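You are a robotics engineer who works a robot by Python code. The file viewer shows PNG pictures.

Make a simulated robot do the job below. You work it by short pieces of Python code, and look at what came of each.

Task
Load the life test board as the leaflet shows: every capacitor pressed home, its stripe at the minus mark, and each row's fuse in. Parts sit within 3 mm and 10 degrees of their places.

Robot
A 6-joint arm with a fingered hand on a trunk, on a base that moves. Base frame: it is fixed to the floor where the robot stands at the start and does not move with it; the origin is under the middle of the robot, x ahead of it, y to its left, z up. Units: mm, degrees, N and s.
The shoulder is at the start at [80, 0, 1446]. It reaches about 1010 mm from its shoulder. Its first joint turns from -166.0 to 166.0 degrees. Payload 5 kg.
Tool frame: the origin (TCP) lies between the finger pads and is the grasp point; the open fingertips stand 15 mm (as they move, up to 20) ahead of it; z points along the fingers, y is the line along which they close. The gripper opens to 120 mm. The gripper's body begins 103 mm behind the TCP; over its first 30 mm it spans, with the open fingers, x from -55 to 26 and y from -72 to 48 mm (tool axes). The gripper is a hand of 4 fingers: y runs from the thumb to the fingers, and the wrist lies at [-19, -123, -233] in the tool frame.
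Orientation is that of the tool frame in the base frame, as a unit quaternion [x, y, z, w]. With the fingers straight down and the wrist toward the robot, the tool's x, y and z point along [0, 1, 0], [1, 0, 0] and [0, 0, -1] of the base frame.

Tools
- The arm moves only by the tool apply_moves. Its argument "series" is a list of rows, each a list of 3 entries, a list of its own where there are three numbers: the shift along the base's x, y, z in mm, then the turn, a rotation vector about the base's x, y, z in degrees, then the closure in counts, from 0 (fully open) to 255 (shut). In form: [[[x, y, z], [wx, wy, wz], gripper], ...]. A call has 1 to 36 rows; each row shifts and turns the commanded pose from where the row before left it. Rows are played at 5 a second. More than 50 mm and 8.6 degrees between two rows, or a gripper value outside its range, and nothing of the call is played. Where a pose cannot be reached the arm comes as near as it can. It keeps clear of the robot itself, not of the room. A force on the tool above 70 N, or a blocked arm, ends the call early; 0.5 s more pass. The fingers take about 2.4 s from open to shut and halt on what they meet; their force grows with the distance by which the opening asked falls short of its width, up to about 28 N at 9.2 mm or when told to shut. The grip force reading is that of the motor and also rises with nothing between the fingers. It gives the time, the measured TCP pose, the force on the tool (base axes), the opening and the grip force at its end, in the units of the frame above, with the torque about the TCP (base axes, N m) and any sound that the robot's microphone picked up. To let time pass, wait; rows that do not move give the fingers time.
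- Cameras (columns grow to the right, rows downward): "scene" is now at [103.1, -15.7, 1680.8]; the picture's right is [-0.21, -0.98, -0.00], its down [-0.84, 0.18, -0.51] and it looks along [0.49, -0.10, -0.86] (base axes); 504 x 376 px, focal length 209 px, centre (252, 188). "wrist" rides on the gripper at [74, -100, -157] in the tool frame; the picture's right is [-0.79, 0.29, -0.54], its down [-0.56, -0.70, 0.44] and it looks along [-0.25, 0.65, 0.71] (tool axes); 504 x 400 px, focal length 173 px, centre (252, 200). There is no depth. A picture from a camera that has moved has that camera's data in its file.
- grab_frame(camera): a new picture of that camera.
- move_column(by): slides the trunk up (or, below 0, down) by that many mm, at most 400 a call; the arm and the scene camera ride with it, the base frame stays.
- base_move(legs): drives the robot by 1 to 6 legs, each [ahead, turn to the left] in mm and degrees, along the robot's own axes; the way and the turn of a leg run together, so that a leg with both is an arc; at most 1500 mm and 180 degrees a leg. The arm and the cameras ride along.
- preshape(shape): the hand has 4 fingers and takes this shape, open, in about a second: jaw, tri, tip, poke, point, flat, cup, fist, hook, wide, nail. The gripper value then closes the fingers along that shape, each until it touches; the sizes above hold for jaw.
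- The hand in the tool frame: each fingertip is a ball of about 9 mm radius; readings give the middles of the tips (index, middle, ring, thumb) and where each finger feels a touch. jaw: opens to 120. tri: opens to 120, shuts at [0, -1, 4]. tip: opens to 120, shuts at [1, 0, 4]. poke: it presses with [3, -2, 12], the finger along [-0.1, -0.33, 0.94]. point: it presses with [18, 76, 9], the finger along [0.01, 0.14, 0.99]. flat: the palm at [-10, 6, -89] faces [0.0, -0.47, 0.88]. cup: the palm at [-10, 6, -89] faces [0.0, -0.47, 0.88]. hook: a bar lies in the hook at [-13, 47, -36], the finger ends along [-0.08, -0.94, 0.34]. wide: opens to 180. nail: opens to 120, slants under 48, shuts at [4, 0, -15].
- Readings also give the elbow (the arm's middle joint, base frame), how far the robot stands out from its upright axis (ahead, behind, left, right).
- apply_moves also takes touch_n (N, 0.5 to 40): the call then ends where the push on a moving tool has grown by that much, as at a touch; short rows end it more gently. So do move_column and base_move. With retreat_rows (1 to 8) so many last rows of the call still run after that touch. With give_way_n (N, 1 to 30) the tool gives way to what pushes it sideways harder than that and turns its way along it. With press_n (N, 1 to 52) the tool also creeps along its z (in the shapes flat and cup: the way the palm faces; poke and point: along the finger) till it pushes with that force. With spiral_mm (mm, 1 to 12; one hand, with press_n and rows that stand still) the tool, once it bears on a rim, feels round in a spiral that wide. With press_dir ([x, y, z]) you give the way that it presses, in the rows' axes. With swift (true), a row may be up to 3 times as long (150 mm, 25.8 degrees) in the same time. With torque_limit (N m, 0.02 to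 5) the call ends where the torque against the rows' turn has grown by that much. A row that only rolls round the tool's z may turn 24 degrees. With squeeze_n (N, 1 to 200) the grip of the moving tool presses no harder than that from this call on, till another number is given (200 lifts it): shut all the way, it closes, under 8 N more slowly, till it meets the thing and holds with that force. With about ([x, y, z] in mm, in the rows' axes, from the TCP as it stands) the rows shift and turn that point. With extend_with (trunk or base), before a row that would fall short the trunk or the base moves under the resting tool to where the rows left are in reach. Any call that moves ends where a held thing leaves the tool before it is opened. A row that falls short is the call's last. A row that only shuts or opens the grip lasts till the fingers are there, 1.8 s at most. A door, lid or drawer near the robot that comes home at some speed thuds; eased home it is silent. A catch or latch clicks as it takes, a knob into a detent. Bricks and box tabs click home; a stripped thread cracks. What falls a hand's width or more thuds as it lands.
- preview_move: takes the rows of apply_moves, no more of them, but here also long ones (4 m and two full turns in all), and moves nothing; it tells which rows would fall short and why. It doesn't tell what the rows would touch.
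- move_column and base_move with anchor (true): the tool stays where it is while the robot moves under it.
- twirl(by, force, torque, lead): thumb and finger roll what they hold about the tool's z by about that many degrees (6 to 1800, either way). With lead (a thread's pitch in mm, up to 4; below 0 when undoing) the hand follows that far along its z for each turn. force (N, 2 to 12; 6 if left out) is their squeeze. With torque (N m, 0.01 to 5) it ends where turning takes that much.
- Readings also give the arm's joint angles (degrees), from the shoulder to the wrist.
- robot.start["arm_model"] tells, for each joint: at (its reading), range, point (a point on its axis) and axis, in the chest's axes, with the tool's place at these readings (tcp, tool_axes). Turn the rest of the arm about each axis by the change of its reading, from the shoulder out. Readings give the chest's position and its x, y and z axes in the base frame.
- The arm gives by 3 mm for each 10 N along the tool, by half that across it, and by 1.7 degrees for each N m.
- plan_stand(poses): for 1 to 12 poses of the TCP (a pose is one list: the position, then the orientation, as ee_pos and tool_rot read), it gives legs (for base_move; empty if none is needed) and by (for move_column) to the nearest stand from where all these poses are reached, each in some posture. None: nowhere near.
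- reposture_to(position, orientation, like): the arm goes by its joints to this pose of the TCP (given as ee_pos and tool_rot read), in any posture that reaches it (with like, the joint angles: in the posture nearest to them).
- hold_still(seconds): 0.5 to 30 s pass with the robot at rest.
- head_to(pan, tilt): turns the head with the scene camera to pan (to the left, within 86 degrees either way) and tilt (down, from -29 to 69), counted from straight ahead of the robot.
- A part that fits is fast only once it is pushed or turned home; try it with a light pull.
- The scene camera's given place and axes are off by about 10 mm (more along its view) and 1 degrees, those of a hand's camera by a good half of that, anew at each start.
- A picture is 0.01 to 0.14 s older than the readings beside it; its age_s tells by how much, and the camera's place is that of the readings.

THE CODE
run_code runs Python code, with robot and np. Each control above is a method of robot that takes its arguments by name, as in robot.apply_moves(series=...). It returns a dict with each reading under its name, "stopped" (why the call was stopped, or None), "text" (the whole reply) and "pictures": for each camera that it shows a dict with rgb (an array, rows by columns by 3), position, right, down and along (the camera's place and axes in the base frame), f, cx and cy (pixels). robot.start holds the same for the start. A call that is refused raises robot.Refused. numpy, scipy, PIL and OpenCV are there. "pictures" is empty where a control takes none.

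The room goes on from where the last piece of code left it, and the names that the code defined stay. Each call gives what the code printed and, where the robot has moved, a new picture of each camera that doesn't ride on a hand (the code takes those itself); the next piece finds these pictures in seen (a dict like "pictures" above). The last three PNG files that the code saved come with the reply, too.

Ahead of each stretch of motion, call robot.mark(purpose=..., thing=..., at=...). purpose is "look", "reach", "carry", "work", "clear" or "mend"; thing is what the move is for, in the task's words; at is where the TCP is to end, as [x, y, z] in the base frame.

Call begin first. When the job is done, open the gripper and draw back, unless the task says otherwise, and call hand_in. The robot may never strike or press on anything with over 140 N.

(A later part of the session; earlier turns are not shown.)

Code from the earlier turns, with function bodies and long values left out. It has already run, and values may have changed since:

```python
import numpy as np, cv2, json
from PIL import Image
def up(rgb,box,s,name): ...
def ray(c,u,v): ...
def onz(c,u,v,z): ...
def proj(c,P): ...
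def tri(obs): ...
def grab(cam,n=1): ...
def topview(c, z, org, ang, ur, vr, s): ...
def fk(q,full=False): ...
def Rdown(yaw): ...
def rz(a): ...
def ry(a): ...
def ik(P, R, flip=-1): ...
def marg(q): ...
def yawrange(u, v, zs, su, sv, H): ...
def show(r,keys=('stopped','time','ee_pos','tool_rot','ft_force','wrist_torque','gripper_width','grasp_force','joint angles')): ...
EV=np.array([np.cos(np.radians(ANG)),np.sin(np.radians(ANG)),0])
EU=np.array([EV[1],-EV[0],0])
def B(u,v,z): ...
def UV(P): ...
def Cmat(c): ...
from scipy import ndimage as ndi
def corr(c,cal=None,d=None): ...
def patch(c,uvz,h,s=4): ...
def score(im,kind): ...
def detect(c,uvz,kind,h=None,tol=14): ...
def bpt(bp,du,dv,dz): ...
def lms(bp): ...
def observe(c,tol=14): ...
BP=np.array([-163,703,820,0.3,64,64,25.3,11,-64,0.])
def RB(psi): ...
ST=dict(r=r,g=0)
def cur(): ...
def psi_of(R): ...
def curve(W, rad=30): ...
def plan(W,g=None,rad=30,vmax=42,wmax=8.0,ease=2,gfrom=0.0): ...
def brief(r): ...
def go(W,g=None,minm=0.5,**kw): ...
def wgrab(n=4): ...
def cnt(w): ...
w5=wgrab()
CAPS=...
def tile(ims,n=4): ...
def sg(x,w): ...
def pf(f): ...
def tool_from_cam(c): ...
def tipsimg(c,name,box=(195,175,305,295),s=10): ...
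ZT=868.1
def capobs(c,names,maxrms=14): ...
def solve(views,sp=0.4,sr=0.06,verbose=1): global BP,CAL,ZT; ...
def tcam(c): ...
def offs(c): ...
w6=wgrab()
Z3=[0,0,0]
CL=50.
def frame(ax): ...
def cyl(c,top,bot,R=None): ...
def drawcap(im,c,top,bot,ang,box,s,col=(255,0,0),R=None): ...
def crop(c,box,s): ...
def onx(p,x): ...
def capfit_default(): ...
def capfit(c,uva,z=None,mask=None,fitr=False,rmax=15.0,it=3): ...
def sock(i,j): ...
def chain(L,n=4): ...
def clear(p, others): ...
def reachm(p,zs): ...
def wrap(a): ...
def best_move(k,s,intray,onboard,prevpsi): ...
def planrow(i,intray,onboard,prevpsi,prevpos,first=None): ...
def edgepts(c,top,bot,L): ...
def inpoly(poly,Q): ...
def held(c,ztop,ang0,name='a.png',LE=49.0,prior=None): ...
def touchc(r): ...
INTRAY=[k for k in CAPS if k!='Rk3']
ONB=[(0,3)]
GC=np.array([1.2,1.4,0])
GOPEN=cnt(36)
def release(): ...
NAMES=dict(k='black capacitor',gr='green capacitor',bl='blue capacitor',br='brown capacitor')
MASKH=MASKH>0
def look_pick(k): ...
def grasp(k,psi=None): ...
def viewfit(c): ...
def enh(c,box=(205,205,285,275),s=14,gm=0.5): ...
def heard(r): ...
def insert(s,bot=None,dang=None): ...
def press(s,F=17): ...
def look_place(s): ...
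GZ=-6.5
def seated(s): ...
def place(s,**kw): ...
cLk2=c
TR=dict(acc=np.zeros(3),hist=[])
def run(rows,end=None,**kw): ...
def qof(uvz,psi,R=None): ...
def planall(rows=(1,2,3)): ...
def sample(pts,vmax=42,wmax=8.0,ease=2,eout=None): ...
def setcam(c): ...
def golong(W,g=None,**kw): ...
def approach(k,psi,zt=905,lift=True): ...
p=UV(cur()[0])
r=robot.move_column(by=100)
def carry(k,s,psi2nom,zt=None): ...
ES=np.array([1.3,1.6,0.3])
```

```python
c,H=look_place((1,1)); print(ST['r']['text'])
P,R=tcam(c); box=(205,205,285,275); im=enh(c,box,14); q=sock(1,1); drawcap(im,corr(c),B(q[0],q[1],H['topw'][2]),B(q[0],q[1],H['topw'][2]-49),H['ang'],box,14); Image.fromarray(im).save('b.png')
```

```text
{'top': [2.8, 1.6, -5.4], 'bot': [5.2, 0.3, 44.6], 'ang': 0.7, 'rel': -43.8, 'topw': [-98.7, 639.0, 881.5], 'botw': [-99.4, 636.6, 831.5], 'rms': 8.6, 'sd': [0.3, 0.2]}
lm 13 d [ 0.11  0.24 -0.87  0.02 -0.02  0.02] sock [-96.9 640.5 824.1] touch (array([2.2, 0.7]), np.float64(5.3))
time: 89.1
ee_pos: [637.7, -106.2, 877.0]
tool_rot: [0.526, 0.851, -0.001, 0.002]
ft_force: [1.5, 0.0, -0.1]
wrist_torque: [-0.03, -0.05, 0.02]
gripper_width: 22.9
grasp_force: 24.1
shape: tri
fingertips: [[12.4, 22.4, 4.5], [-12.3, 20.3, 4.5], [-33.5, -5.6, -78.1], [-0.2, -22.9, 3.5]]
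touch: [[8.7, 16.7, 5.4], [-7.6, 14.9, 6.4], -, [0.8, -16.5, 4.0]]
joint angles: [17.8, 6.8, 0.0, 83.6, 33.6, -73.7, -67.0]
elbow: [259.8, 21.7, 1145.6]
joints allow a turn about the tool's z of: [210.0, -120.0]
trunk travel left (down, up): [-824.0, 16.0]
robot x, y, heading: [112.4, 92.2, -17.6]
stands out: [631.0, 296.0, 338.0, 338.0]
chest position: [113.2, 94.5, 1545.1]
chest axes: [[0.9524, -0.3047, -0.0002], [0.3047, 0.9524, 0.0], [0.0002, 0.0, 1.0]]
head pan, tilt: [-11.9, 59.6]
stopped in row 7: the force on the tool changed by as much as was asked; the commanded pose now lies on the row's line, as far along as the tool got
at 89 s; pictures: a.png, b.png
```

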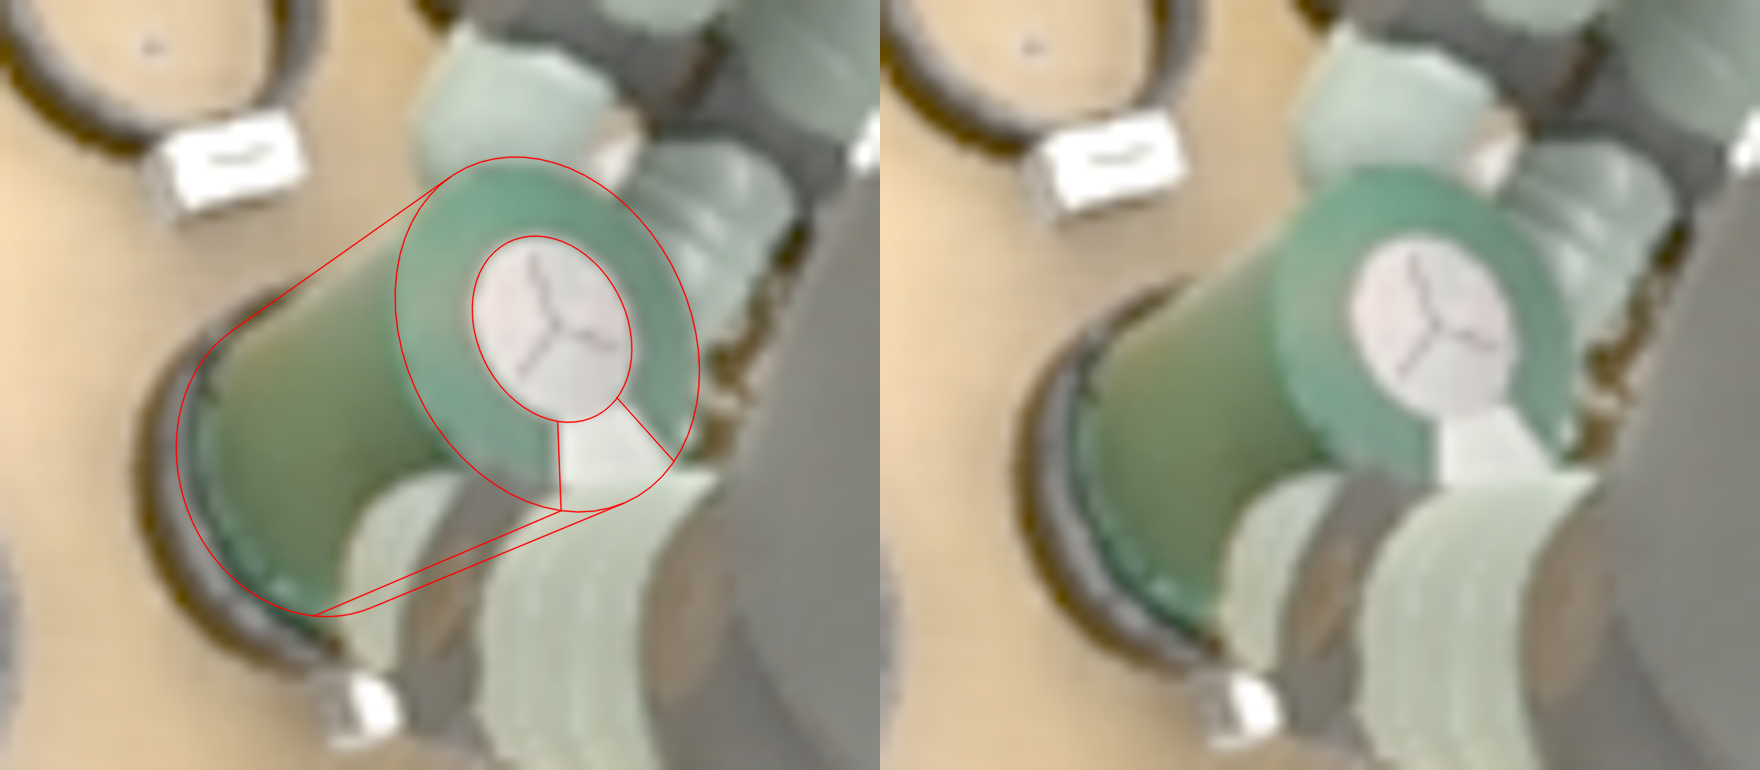

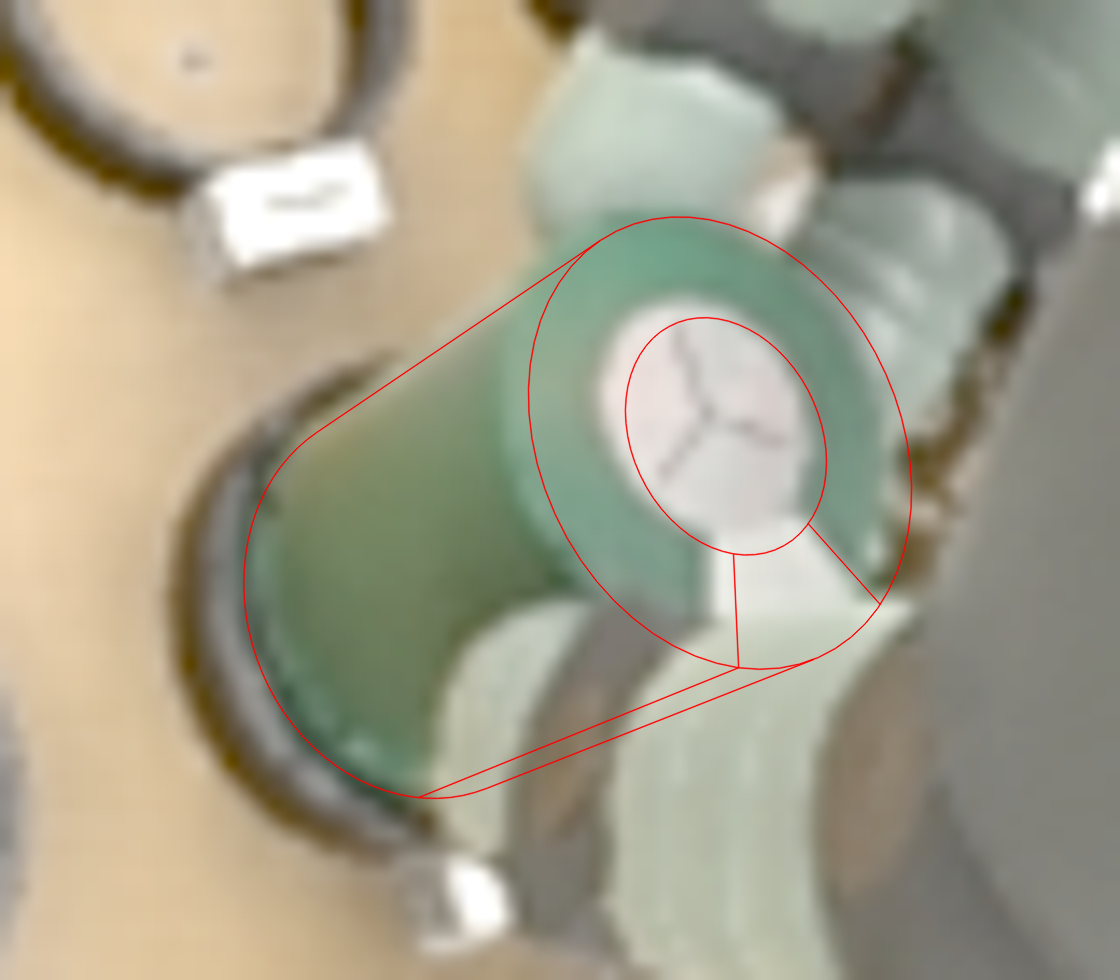

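```python
def press(s,F=17,side=(0,0)):
    c=ST['c']; T=ST['T']; robot.mark(purpose='work',thing=ST['thing'],at=B(*T).round().tolist())
    d=B(side[0]/2,side[1]/2,-2.5).round(3).tolist()
    r=run([[d,Z3,255]]*2+[[[0,0,-2.5],Z3,255]]*11,touch_n=F); h=tcam(c)[0][2]+r['ee_pos'][2]-c['r']['ee_pos'][2]-T[2]
    print('foot above board',round(h,1),heard(r)); ok=bool(heard(r)) and 'snap' in heard(r)[0]
    if ok: ONB.append(s)
    return ok
if press((1,1),side=(1.0,1.0)):
    e=seated((1,1))
    if np.hypot(*e[:2])<2.5 and abs(e[2])<6:
        release(); c,f=approach('Lgr3',24)
```

```text
t 91.2 uvz [-95.3 641.  868.6] err [1.  0.5 0. ] psi 44.7 tilt [0.1 0.2] F [-0.3  1.4  3.2] w 22.9 gf 24.5 stopped in row 8: the force on the tool changed by as much a ['heard: snap']
foot above board -1.0 ['heard: snap']
seated error [-0.4 -0.2  1.2] rms 7.7
t 92.7 uvz [-95.4 640.9 866.1] err [ 0.8  0.3 -2.5] psi 44.4 tilt [0.1 0.1] F [0.6 0.3 0.9] w 35.9 gf 0.0  []
rows 15 margin 37.1
t 96.0 uvz [-503.6  637.7  883.7] err [ 1.6  1.9 -2. ] psi 24.3 tilt [0. 0.] F [-0.3  0.1  0.3] w 35.9 gf 0.0  []
lm 1 Lgr3 [-505.6  638.2  -40.1] {'u': -504.6, 'v': 636.4, 'a': -30.8, 'r': 9.2, 'ha': 26.5, 'rms': 6.5, 'n': 349, 'px': [244.8, 241.2]}
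cam tool [-502.5  634.6  883.6] 24.3
at 96 s; pictures: scene, p.png
```

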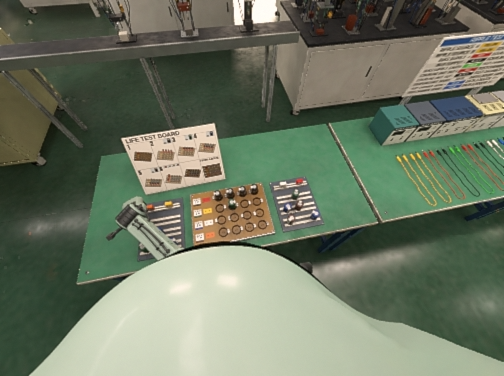

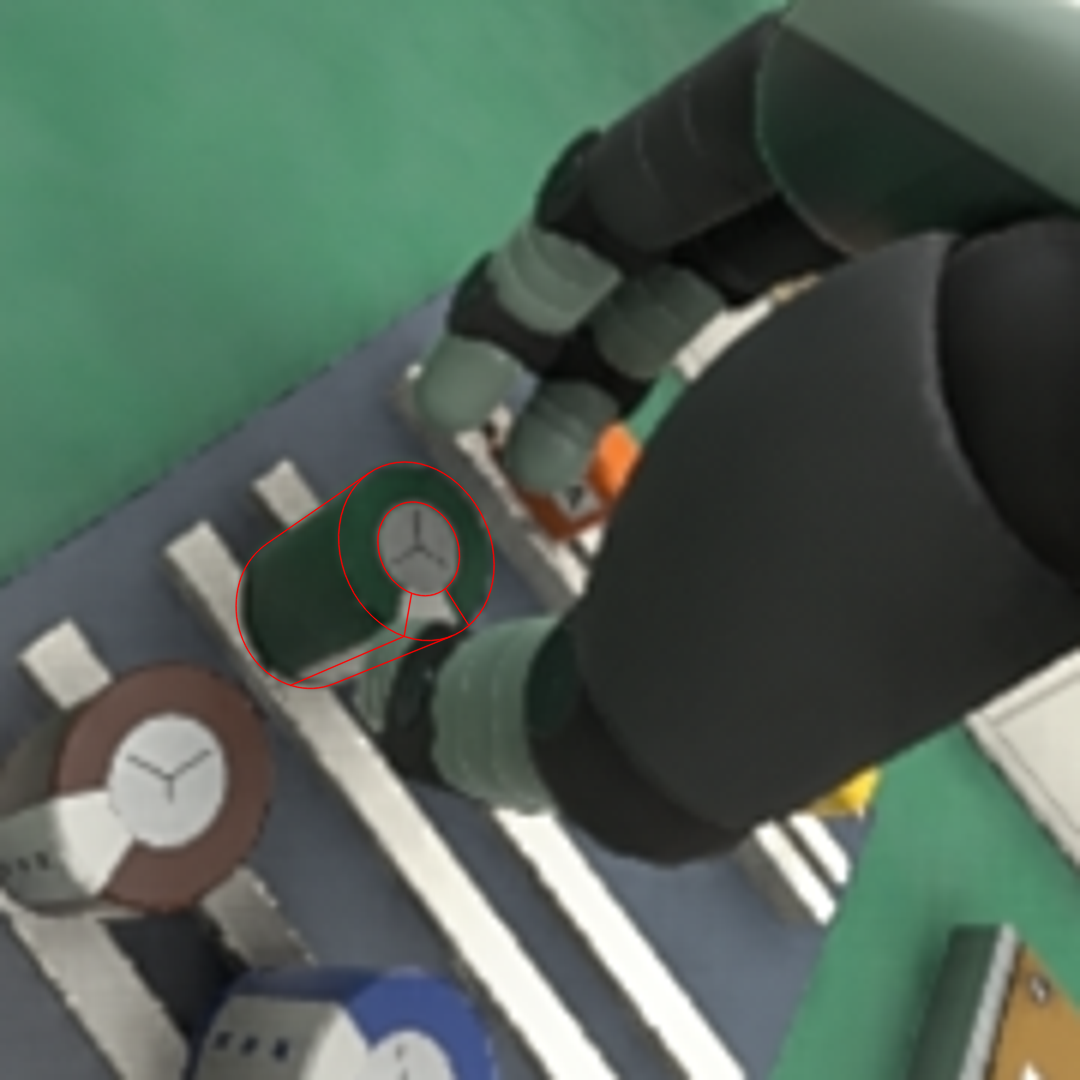

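```python
def yang(c,f,z,a0):
    cc=corr(c); g=c['rgb'].astype(float).mean(2); A=np.arange(-25,25.1,.5)+a0; rr=np.linspace(2,7,12); best=None
    for du in (-.4,0,.4):
        for dv in (-.4,0,.4):
            an=np.radians(A[:,None,None]+np.array([60,180,300])[None,:,None]); U=f['u']+du+rr*np.cos(an);V=f['v']+dv+rr*np.sin(an)
            q=proj(cc,U[...,None]*EU+V[...,None]*EV+[0,0,z]); s=ndi.map_coordinates(g,[q[...,1]-.5,q[...,0]-.5],order=3).mean((1,2)); s=ndi.gaussian_filter1d(s,4)
            if best is None or s.min()<best[0]: best=(s.min(),A[s.argmin()],np.max(s)-s.min())
    return round(float(wrap(best[1])),1),round(best[2],1)
print('now',yang(c,f,ZT,-38))
for cc_,k in ((w5,'Rbl2'),(w5,'Rbr1'),(w5,'Rgr1'),(w6,'Rk3'),(cLk2,'Lbl2'),(cLk2,'Lbl1'),(cLk2,'Lbr2'),(c,'Lbr2')):
    ff=capfit(corr(cc_),CAPS[k]); print(k,round(ff['a'],1),yang(cc_,ff,ZT,ff['a']))
```

```text
now (-39.5, np.float64(22.3))
Rbl2 -82.0 (-82.5, np.float64(42.7))
Rbr1 -155.5 (-157.0, np.float64(46.5))
Rgr1 -3.4 (-2.9, np.float64(26.8))
Rk3 140.7 (141.7, np.float64(23.4))
Lbl2 -160.1 (-162.1, np.float64(20.5))
Lbl1 20.3 (20.8, np.float64(42.0))
Lbr2 -100.3 (-99.8, np.float64(38.7))
Lbr2 -98.5 (-97.0, np.float64(32.5))
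at 96 s; pictures: none, as the robot has not moved
```

```python
def fuseang(c,f,z,a0):
    y,con=yang(c,f,z,a0); a=f['a']
    out=wrap(y+wrap(a-y)/2) if abs(wrap(a-y))<4 else y
    print('  wedge',round(a,1),'Y',y,con); return out
def look_pick(k):
    c=wgrab(6); n=observe(c,5); f=capfit(corr(c),CAPS[k],mask=MASKH); f['a']=fuseang(c,f,ZT,CAPS[k][2]); print(k,np.round(CAPS[k],1),pf(f))
    box=(175,150,355,330); im=crop(c,box,5); top=B(f['u'],f['v'],ZT); drawcap(im,corr(c),top,top-[0,0,CL],f['a'],box,5); Image.fromarray(im).save('p.png')
    ST['c']=c; ST['f']=f; P,R=tcam(c); print('cam tool',UV(P).round(1),round(psi_of(R),1)); return c,f
def look_place(s):
    c=wgrab(8); n=observe(c,4); tgt=(0 if s[0]%2 else 180)+BP[3]
    if n>=3: viewfit(c)
    H=held(c,ST['ztop'],tgt); H['ang']=fuseang(c,dict(u=H['topw'][0],v=H['topw'][1],a=H['ang']),H['topw'][2],tgt)
    print('lm',n,'d',c['d'].round(2),'sock',sock(*s).round(1),'touch',touchc(ST['r'])); ST['c']=c; ST['H']=H
    P,R=tcam(c); box=(205,205,285,275); im=enh(c,box,11); top=P+R@H['top']; im2=im.copy(); drawcap(im,corr(c),top,top+R@[0,0,49],H['ang'],box,11)
    Image.fromarray(np.hstack([im,im2])).save('a.png')
    return c,H
def seated(s):
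    c=wgrab(6); n=observe(c,4)
    if n>=3: viewfit(c)
    q=sock(*s); tgt=(0 if s[0]%2 else 180)+BP[3]; f=capfit(corr(c),[*q[:2],tgt],z=BP[2]+50,mask=MASKH); a=fuseang(c,f,BP[2]+50,tgt)
    e=np.array([f['u']-q[0],f['v']-q[1],wrap(a-tgt)]); print('seated error',e.round(1),'rms',round(f['rms'],1)); return e
ST['f']['a']=-39.8; GC=np.array([0.6,1.0,0])
if grasp('Lgr3'):
    c,H=carry('Lgr3',(1,0),63)
```

```text
t 97.6 uvz [-505.9  638.4  858.5] err [ 0.2  1.3 -1.1] psi 24.3 tilt [0. 0.] F [ 0.2  0.6 -0.9] w 35.9 gf 0.1  []
t 98.5 uvz [-505.9  638.3  858.6] err [ 0.2  1.2 -1. ] psi 24.3 tilt [0. 0.] F [-0.4 -0.4 -0.1] w 27.7 gf 16.8  []
(array([0.8, 0.1]), np.float64(3.7)) ztop -5.587980902562435
rows 15 margin 28.2
t 101.8 uvz [-157.7  644.1  891.9] err [ 2.5  1.1 -1.7] psi 63.1 tilt [-0.2  0.1] F [-0.1  0.6 -0.3] w 25.0 gf 23.9  []
{'top': [0.3, 2.3, -5.6], 'bot': [-0.5, 1.1, 44.4], 'ang': 5.3, 'rel': -57.7, 'topw': [-159.4, 644.0, 897.7], 'botw': [-158.1, 644.3, 847.7], 'rms': 6.5, 'sd': [0.5, 0.5]}
  wedge 5.3 Y 2.3 15.9
lm 9 d [ 0.83 -0.05 -0.46 -0.02 -0.05  0.02] sock [-159.   641.2  824.1] touch (array([2. , 1.2]), np.float64(3.9))
at 102 s; pictures: scene, a.png
```

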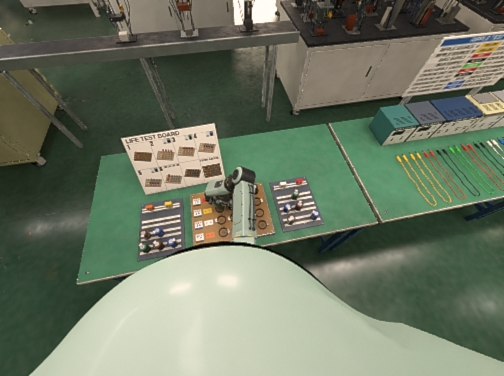

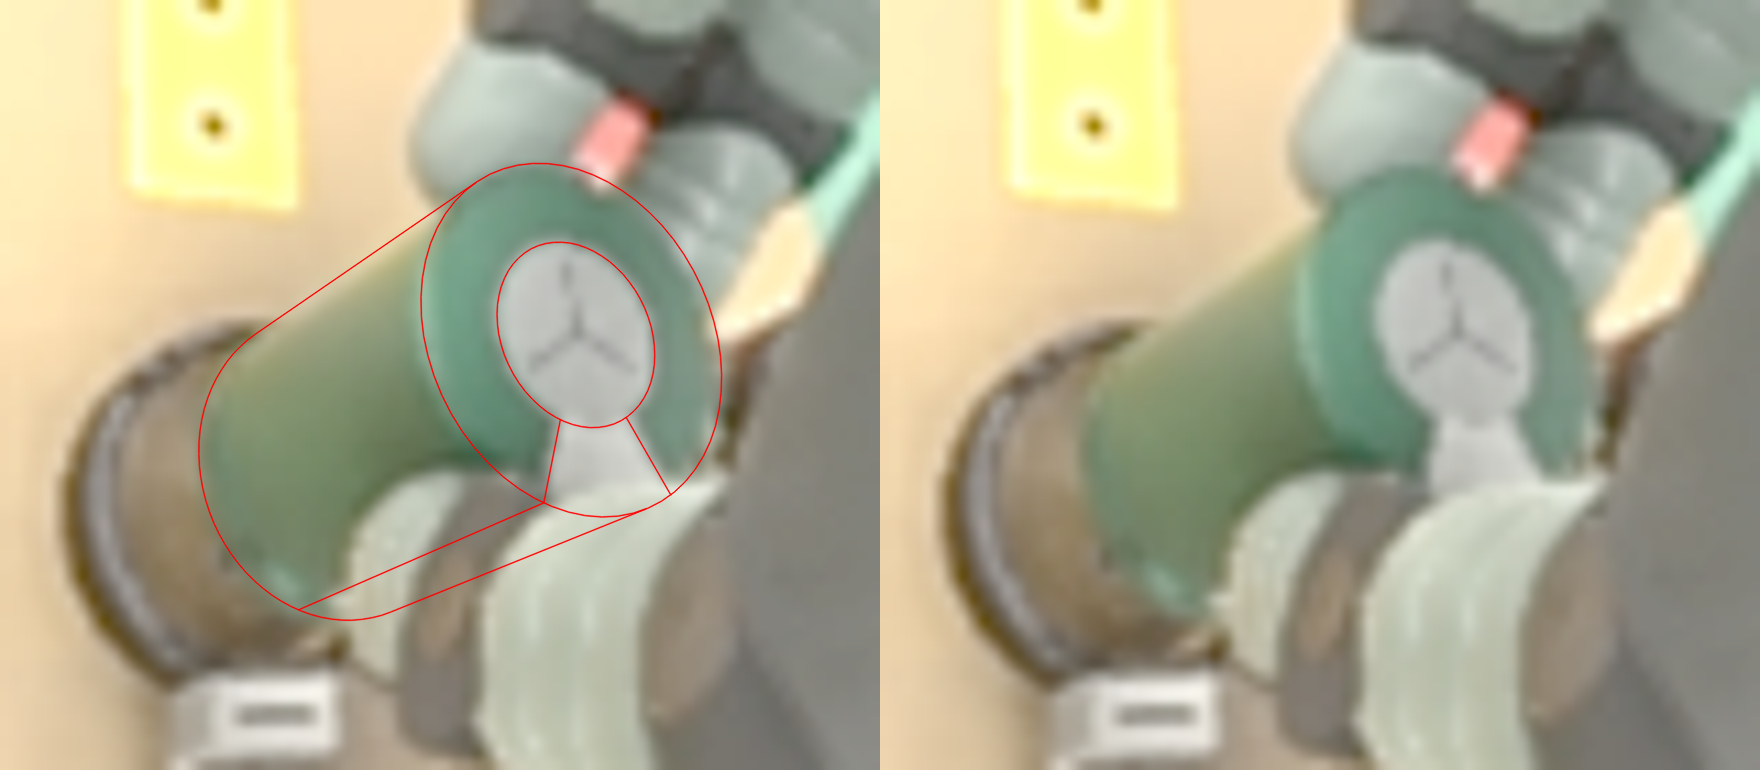

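```python
def insert(s,bot=None,dang=None):
    c,H=ST['c'],ST['H']; setcam(c); P,R=ST['cmd']; p=UV(P); psi=psi_of(R); q=sock(*s); tgt=(0 if s[0]%2 else 180)+BP[3]
    psi2=psi+(wrap(tgt-H['ang']) if dang is None else dang); zb=ST['ztop']+CL
    b=H['top'][:2] if bot is None else np.array(bot); T=np.array([q[0],q[1],BP[2]+zb])-UV(RB(psi2)@np.array([b[0],b[1],0]))
    print('shift',(T-p).round(1),'turn',round(psi2-psi,1)); ST['T']=T
    zc=min(p[2]-2,T[2]+17)
    r=go([[T[0],T[1],zc,psi2],[T[0],T[1],T[2]+6.5,psi2]],vmax=3,rad=1.5,ease=0,touch_n=6)
    print('foot above board',round(p[2]+r['ee_pos'][2]-c['r']['ee_pos'][2]-T[2],1))
    return not r['stopped']
ES=np.array([1.4,1.0,0])
if place((1,0),bot=[0.2,1.5],dang=-3):
    release(); c,f=approach('Lgr1',58)
```

```text
shift [  0.3  -2.6 -23.6] turn -3.0
t 103.7 uvz [-157.7  641.8  875.5] err [ 2.1  1.4 -0.9] psi 60.2 tilt [0.1 0.1] F [-0.5  2.1 -0.4] w 24.7 gf 23.6  []
foot above board 7.2
t 105.9 uvz [-156.5  640.4  868.9] err [ 3.3 -0.   0. ] psi 60.4 tilt [0.  0.5] F [-0.5  0.5  2. ] w 25.1 gf 23.9 stopped in row 8: the force on the tool changed by as much a ['heard: snap']
foot above board 0.6 ['heard: snap']
  wedge 1.7 Y -0.2 15.7
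seated error [ 0.2 -0.1  1.4] rms 5.9
t 107.4 uvz [-159.2  639.8  866.4] err [ 0.6 -0.6 -2.5] psi 60.2 tilt [-0.1 -0.2] F [-0.3  0.4 -0.4] w 37.8 gf 0.1  []
rows 14 margin 32.4
t 110.6 uvz [-506.   514.1  882.7] err [ 1.   0.4 -3.3] psi 58.1 tilt [0.4 0.3] F [ 0.2 -0.3  0.2] w 38.1 gf 0.0  []
  wedge 122.8 Y 122.8 20.2
Lgr1 [-506.8  514.7  123.8] {'u': -507.8, 'v': 513.3, 'a': 122.8, 'r': 9.2, 'ha': 26.5, 'rms': 6.9, 'n': 352, 'px': [245.7, 241.1]}
cam tool [-505.7  513.3  881.2] 58.1
at 111 s; pictures: scene, p.png
```

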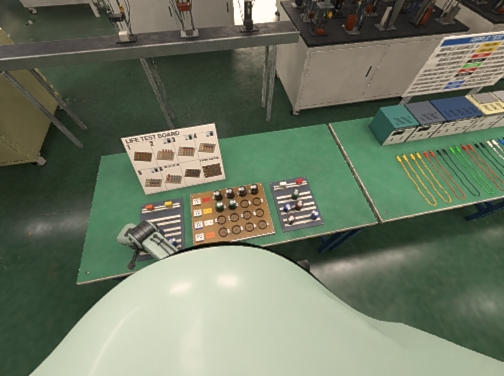

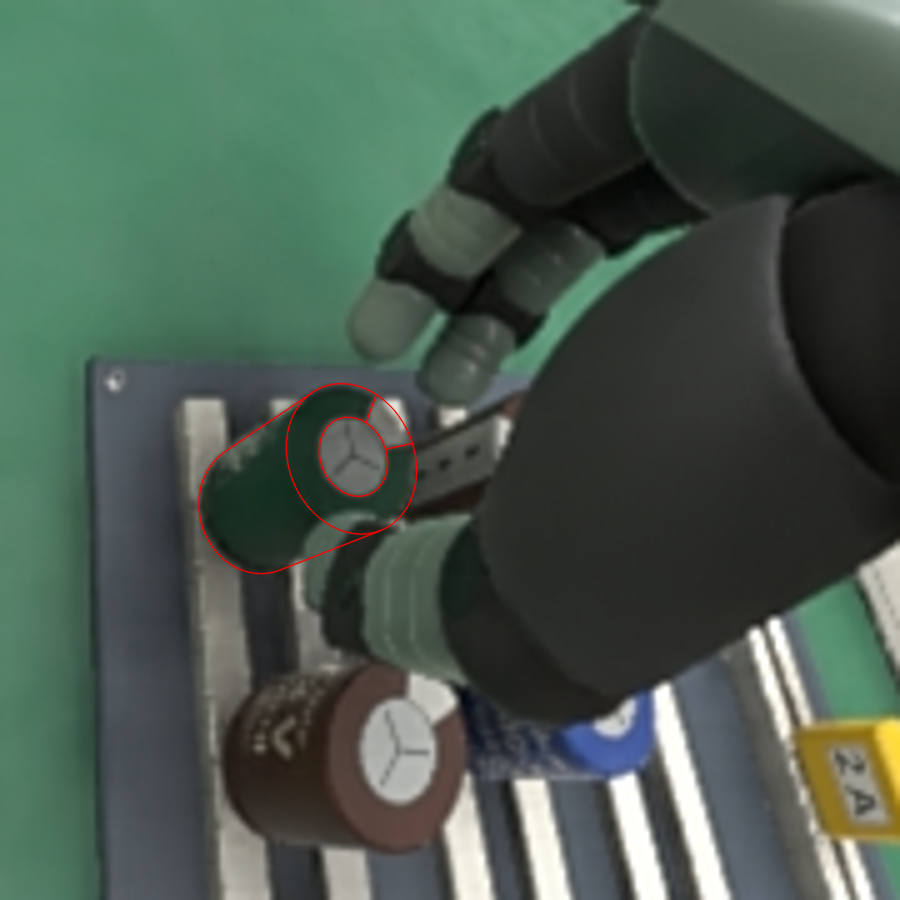

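```python
def release():
    p=UV(cur()[0]); robot.mark(purpose='clear',thing=ST.get('thing','capacitor'),at=B(p[0],p[1],p[2]+40).round().tolist())
    r=run([[Z3,Z3,GOPEN]]); TR['acc'][2]=r['ee_pos'][2]; return r
if grasp('Lgr1'):
    c,H=carry('Lgr1',(1,2),-66)
```

```text
t 112.0 uvz [-506.6  511.7  859.2] err [ 1.6 -1.7 -3.1] psi 58.0 tilt [-0.1  0.4] F [-0.3  0.3 -0.2] w 38.1 gf 0.1  []
t 113.3 uvz [-506.7  511.7  859. ] err [ 1.5 -1.7 -3.3] psi 58.0 tilt [-0.1  0.4] F [-0.3  0.1 -0.3] w 29.5 gf 16.3  []
(array([-1.8,  0.1]), np.float64(3.2)) ztop -6.32615591893466
rows 21 margin 30.7
t 117.9 uvz [-34.3 638.6 892. ] err [ 2.6  0.2 -3.6] psi -65.3 tilt [ 0.1 -0.1] F [-0.6 -0.4 -0.2] w 27.0 gf 24.0  []
{'top': [-2.2, 1.0, -6.3], 'bot': [-1.0, 1.7, 43.7], 'ang': 0.3, 'rel': 65.7, 'topw': [-33.7, 636.6, 898.0], 'botw': [-33.5, 637.9, 848.0], 'rms': 19.2, 'sd': [0.2, 0.3]}
  wedge 0.3 Y -0.7 30.1
lm 6 d [-0.4  -1.01 -0.71 -0.05  0.   -0.  ] sock [-34.8 639.7 824.1] touch (array([-2.2,  0.5]), np.float64(3.6))
at 118 s; pictures: scene, a.png
```

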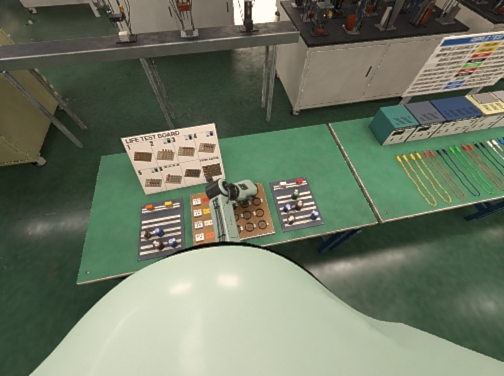

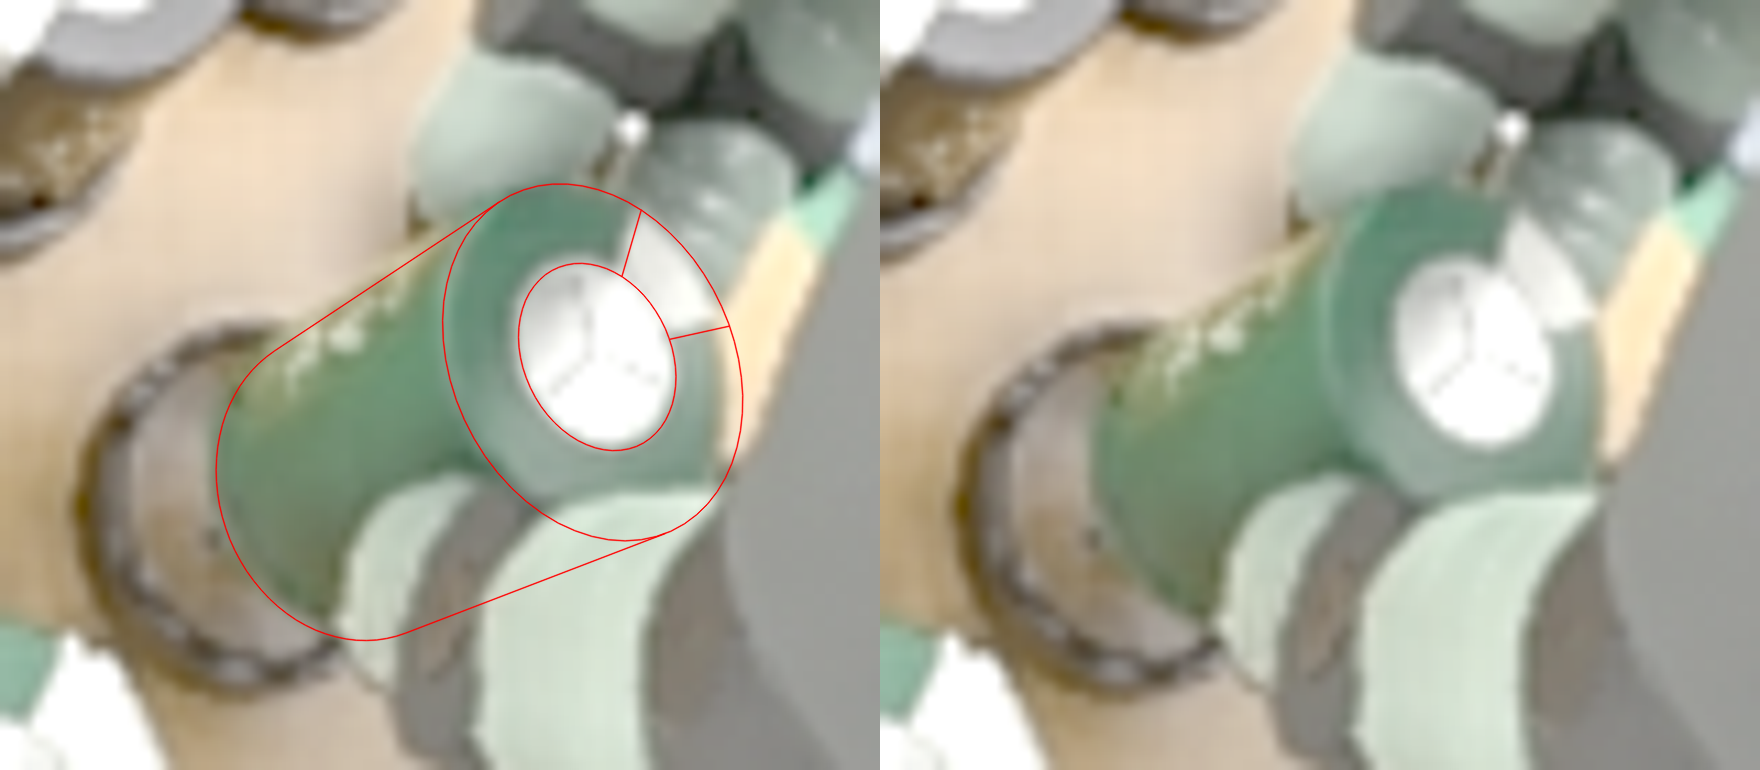

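```python
ES=np.array([1.8,0.3,0])
if place((1,2),bot=[-1.0,1.6]):
    release(); c,f=approach('Rgr3',-58)
```

```text
shift [ -0.7   1.8 -24. ] turn -0.5
t 119.4 uvz [-35.6 640.2 875.8] err [ 2.  -0.  -2.3] psi -66.0 tilt [ 0.3 -0. ] F [ 0.5  0.2 -0.5] w 27.0 gf 23.4  []
foot above board 7.8
t 121.6 uvz [-34.3 640.  866.6] err [ 3.3 -0.2  0. ] psi -66.0 tilt [0.2 0.3] F [ 0.7 -0.6  3.1] w 27.9 gf 24.2 stopped in row 8: the force on the tool changed by as much a ['heard: snap']
foot above board -1.4 ['heard: snap']
  wedge -0.2 Y -2.2 25.7
seated error [-0.1 -1.  -0.5] rms 20.5
t 123.7 uvz [-34.1 640.3 866.7] err [3.5 0.  0.1] psi -65.9 tilt [0.2 0.3] F [-0.1  0.6 -0.5] w 37.8 gf 0.2  []
rows 11 margin 33.5
t 126.3 uvz [224.3 630.1 885.6] err [ 2.7  1.7 -0.4] psi -58.2 tilt [ 0.2 -0.1] F [-1.  -0.8  0.4] w 36.3 gf 0.2  []
  wedge 60.7 Y 63.5 38.2
Rgr3 [223.9 629.7  62.5] {'u': 223.3, 'v': 630.3, 'a': 62.1, 'r': 9.2, 'ha': 26.5, 'rms': 14.4, 'n': 316, 'px': [244.6, 243.5]}
cam tool [223.8 630.  883.4] -58.1
at 126 s; pictures: scene, p.png
```

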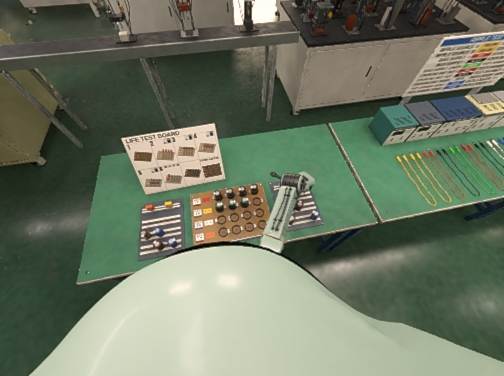

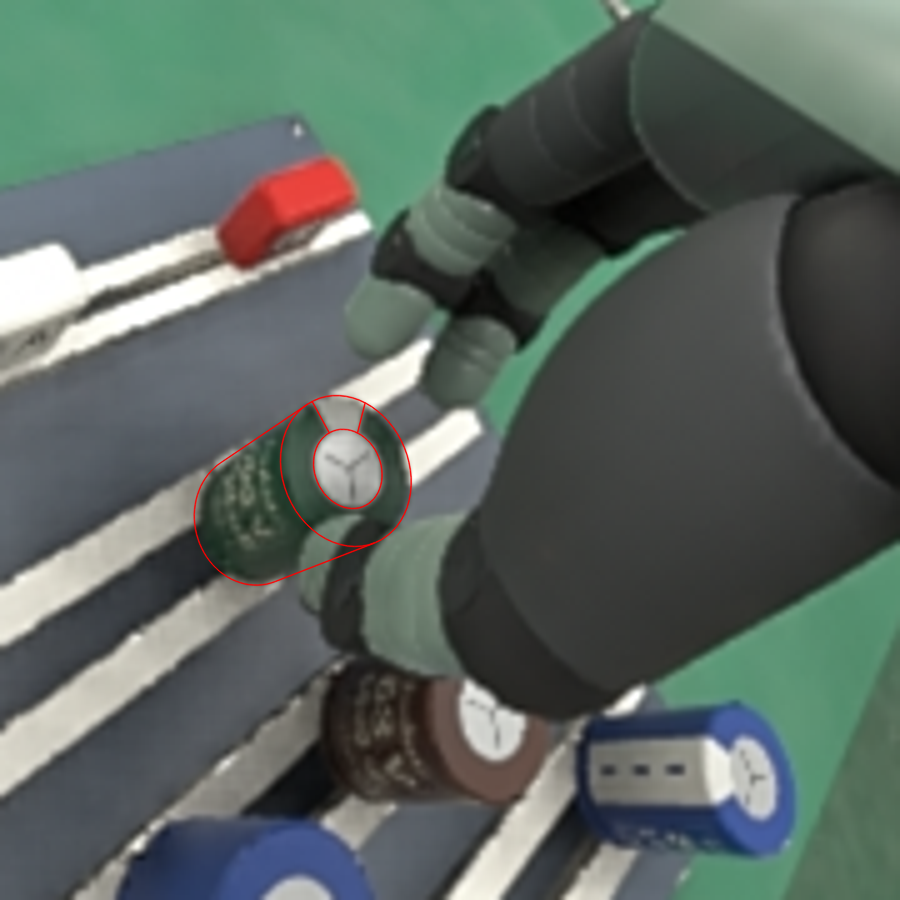

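```python
ES=np.array([2.4,0.8,0]); cRgr3=c
if grasp('Rgr3'):
    c,H=carry('Rgr3',(1,3),-121)
```

```text
t 127.8 uvz [220.4 630.8 860.2] err [-0.3  2.5  0.1] psi -58.2 tilt [ 0.2 -0.1] F [ 0.3 -0.1  0.8] w 36.3 gf 0.0  []
t 128.7 uvz [220.4 630.9 860.7] err [-0.3  2.6  0.6] psi -58.2 tilt [ 0.2 -0.1] F [0.  0.3 0.6] w 27.8 gf 11.0  []
(array([-3.5,  1. ]), np.float64(4.6)) ztop -5.989021491327549
rows 14 margin 7.2
t 132.0 uvz [ 24.4 639.3 892.1] err [ 0.7  1.7 -1.6] psi -121.0 tilt [0.3 0.3] F [ 0.1  0.8 -0.7] w 26.0 gf 17.0  []
{'top': [-2.5, 1.4, -6.0], 'bot': [-3.4, 1.7, 44.0], 'ang': -0.6, 'rel': 120.7, 'topw': [24.8, 637.0, 898.2], 'botw': [24.7, 636.4, 848.2], 'rms': 6.3, 'sd': [0.3, 0.5]}
  wedge -0.6 Y -0.2 14.9
lm 4 d [-0.03  0.49  0.05  0.04 -0.   -0.  ] sock [ 27.2 639.  824.1] touch (array([-3.7,  0.9]), np.float64(4.0))
at 132 s; pictures: scene, a.png
```

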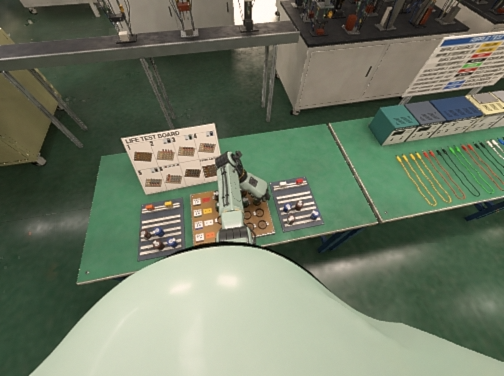

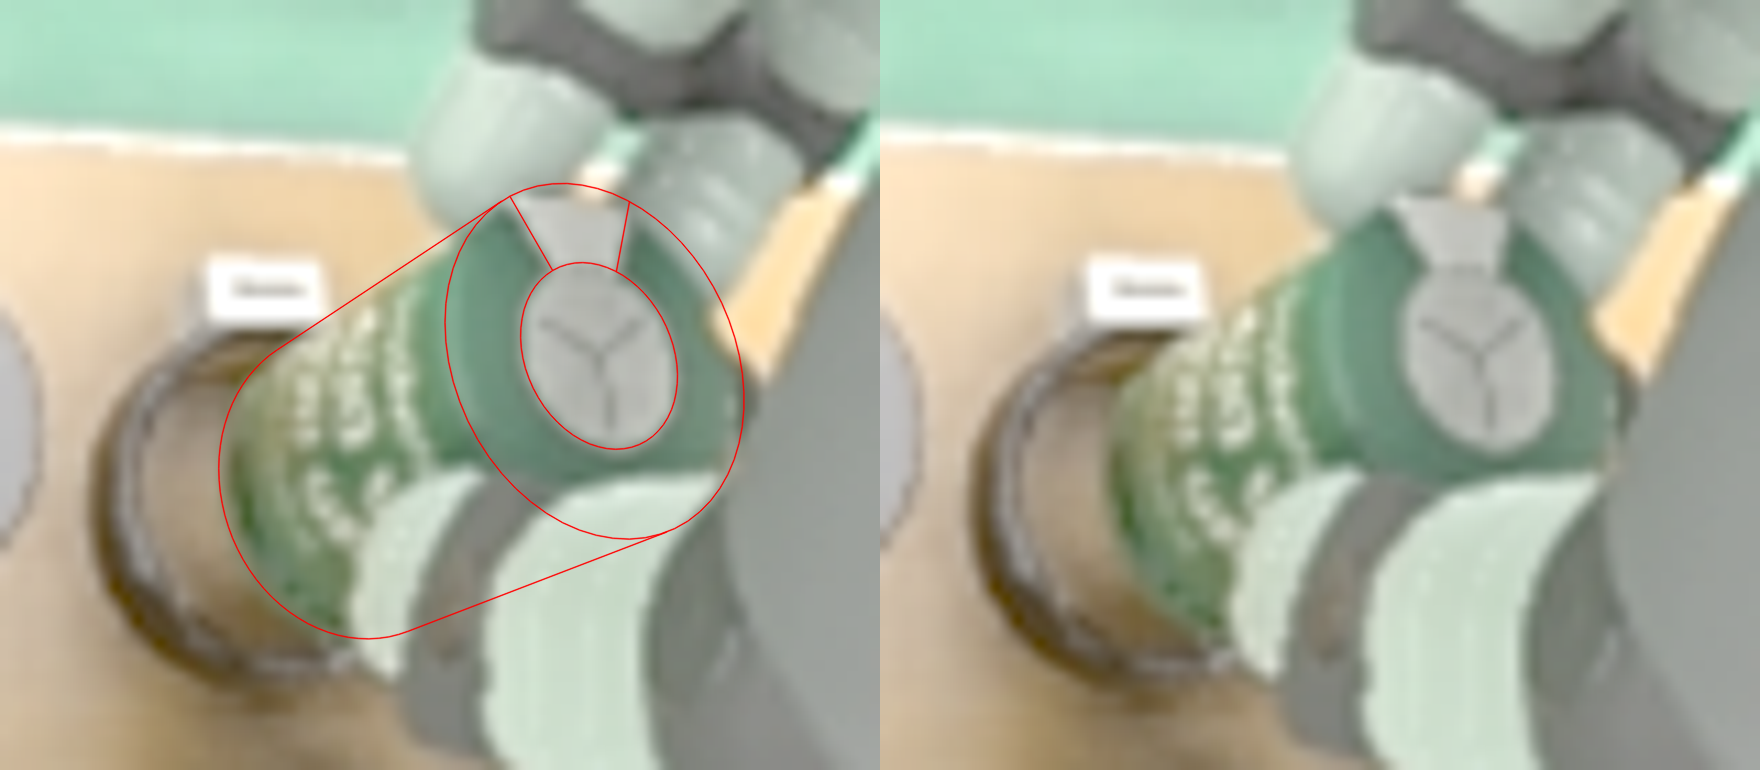

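```python
ES=np.array([1.2,1.3,0])
if place((1,3),bot=[-3.0,1.5]):
    release(); c,f=approach('Rbl1',-122)
```

```text
shift [  2.3   2.6 -24.1] turn -0.3
t 133.8 uvz [ 27.  642.  876.6] err [1.  1.7 0.6] psi -121.2 tilt [ 0.1 -0.2] F [0.2 0.2 1. ] w 25.1 gf 24.1  []
foot above board 8.6
t 135.8 uvz [ 27.4 643.1 869. ] err [1.4 2.9 0. ] psi -121.2 tilt [ 0.2 -0.4] F [-0.3  0.3  3.6] w 26.8 gf 24.3 stopped in row 8: the force on the tool changed by as much a ['heard: snap']
foot above board 1.0 ['heard: snap']
  wedge -0.6 Y -1.7 14.9
seated error [-0.4 -0.4 -0.5] rms 6.7
t 137.3 uvz [ 28.2 641.  867.7] err [ 2.2  0.7 -1.3] psi -121.2 tilt [ 0.1 -0.4] F [-0.3  0.6 -0.2] w 37.6 gf 0.1  []
rows 12 margin 10.0
t 140.2 uvz [282.1 504.2 888. ] err [2.  0.1 2. ] psi -122.2 tilt [-0.1  0.1] F [-0.5  0.6 -1.1] w 38.6 gf 0.0  []
  wedge 137.5 Y 134.8 20.3
Rbl1 [282.5 505.3 134.8] {'u': 282.8, 'v': 505.5, 'a': 136.2, 'r': 9.2, 'ha': 26.5, 'rms': 13.7, 'n': 308, 'px': [243.3, 243.9]}
cam tool [282.1 505.4 887.4] -122.0
at 140 s; pictures: scene, p.png
```

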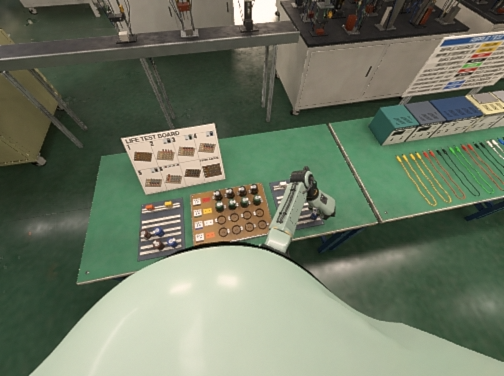

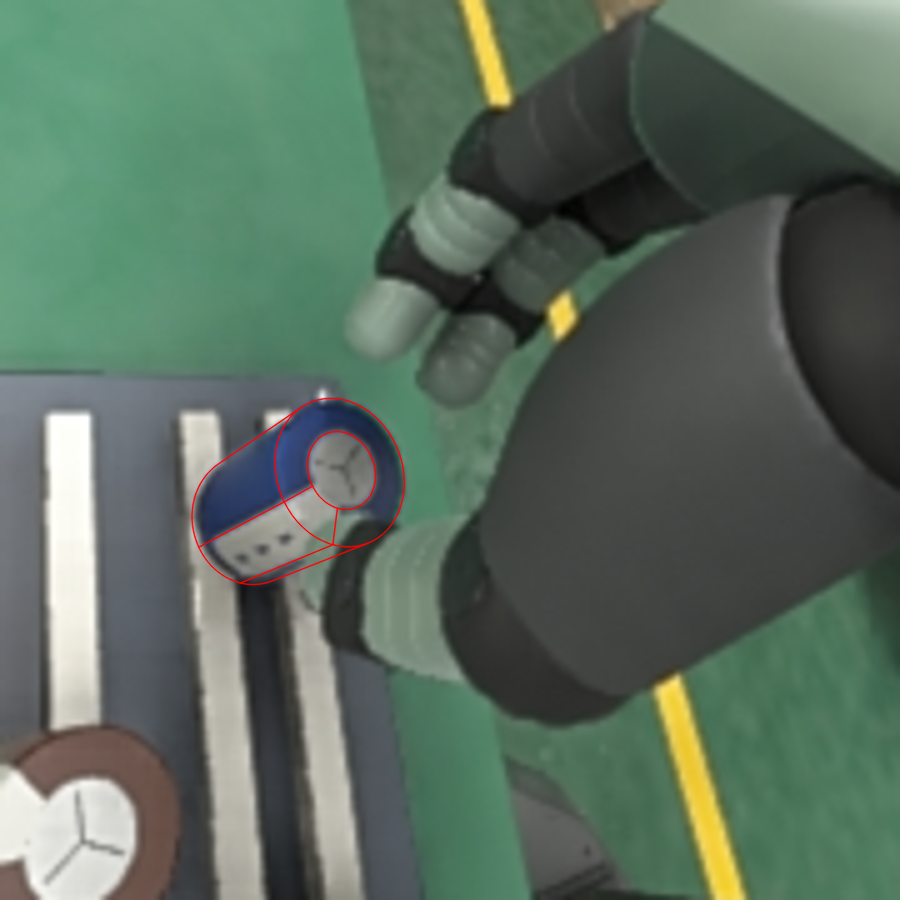

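```python
ES=np.array([1.6,0.9,0]); ST['f']['a']=135.
if grasp('Rbl1'):
    c,H=carry('Rbl1',(2,2),-78)
```

```text
t 141.8 uvz [282.5 505.1 858. ] err [2.7 1.5 1.8] psi -122.2 tilt [-0.  -0.3] F [0.3 0.2 0.4] w 38.6 gf 0.1  []
t 142.9 uvz [282.1 504.9 858.1] err [2.2 1.3 1.9] psi -122.2 tilt [-0.  -0.3] F [-0.5  0.6  0.4] w 28.2 gf 14.5  []
(array([-0.5,  1.7]), np.float64(3.6)) ztop -6.669128366605378
rows 14 margin 20.6
t 146.1 uvz [-36.5 577.  889.1] err [1.6 2.3 0. ] psi -77.5 tilt [ 0.1 -0.1] F [ 0.4  0.6 -0.5] w 26.4 gf 23.7  []
{'top': [1.6, 1.3, -6.7], 'bot': [1.0, 3.4, 43.3], 'ang': -177.0, 'rel': -99.5, 'topw': [-36.3, 577.7, 895.5], 'botw': [-34.1, 577.5, 845.5], 'rms': 7.3, 'sd': [0.4, 0.4]}
  wedge -177.0 Y -177.7 20.1
lm 5 d [ 0.12 -0.37  0.14 -0.03 -0.01  0.01] sock [-35.6 577.7 824.1] touch (array([-0.6,  1.1]), np.float64(3.8))
at 146 s; pictures: scene, a.png
```

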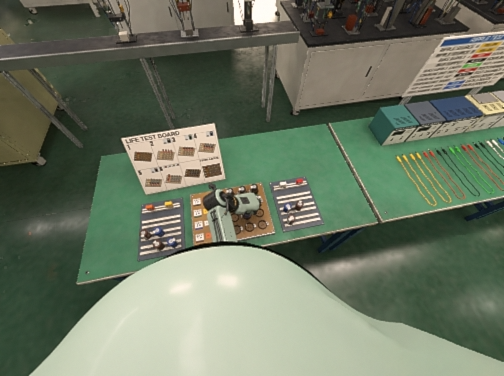

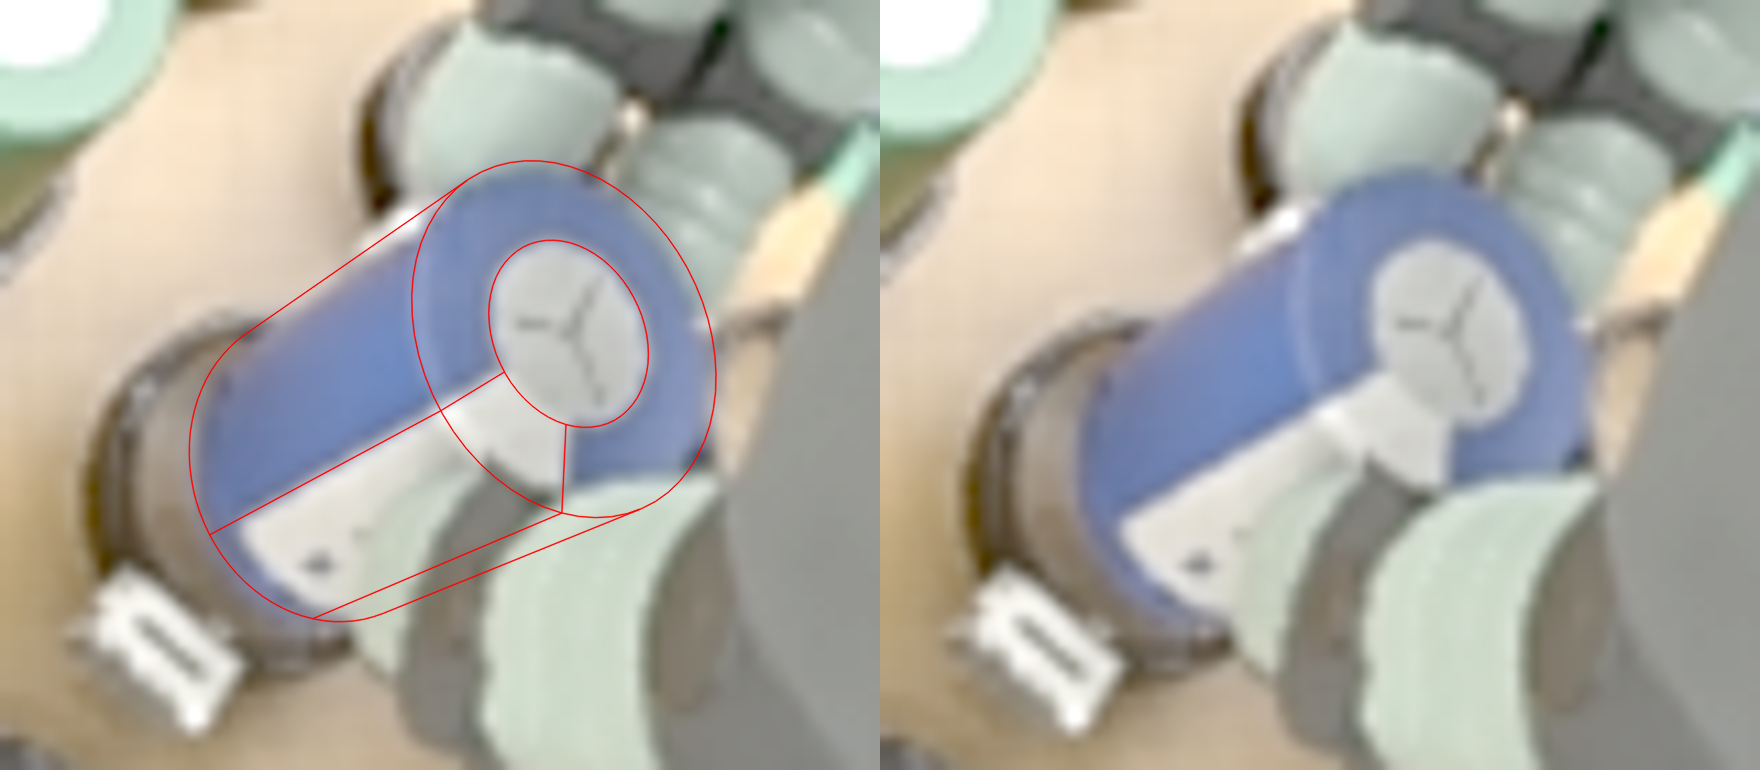

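```python
ES=np.array([1.7,1.4,0])
if place((2,2),bot=[0.1,1.3]):
    release(); c,f=approach('Lbl1',-59)
```

```text
shift [  0.3   2.1 -21.5] turn -3.3
t 147.8 uvz [-36.5 578.5 876.5] err [1.3 1.8 2.4] psi -80.8 tilt [ 0.  -0.1] F [ 0.2 -0.8  3.4] w 26.3 gf 23.9  []
foot above board 8.9
t 149.8 uvz [-36.6 577.4 868.9] err [1.1 0.7 0. ] psi -80.8 tilt [0.1 0. ] F [-0.4 -1.7  3.4] w 26.3 gf 24.5 stopped in row 8: the force on the tool changed by as much a ['heard: snap']
foot above board 1.3 ['heard: snap']
  wedge -179.4 Y 179.3 25.2
seated error [0.4 1.4 0.6] rms 9.5
t 151.9 uvz [-36.7 577.6 869.1] err [1.1 0.9 0.2] psi -80.8 tilt [0. 0.] F [-0.4  0.3 -0.3] w 37.3 gf 0.0  []
rows 14 margin 8.9
t 155.1 uvz [-388.4  513.   884. ] err [ 1.2  3.3 -2. ] psi -59.1 tilt [ 0.  -0.1] F [ 0.7 -0.7  0.3] w 38.1 gf 0.0  []
  wedge 19.8 Y 17.9 22.2
Lbl1 [-387.4  512.1   20.4] {'u': -386.5, 'v': 512.5, 'a': 18.9, 'r': 9.2, 'ha': 26.5, 'rms': 17.4, 'n': 316, 'px': [245.8, 242.9]}
cam tool [-387.8  512.4  883.3] -59.3
at 155 s; pictures: scene, p.png
```

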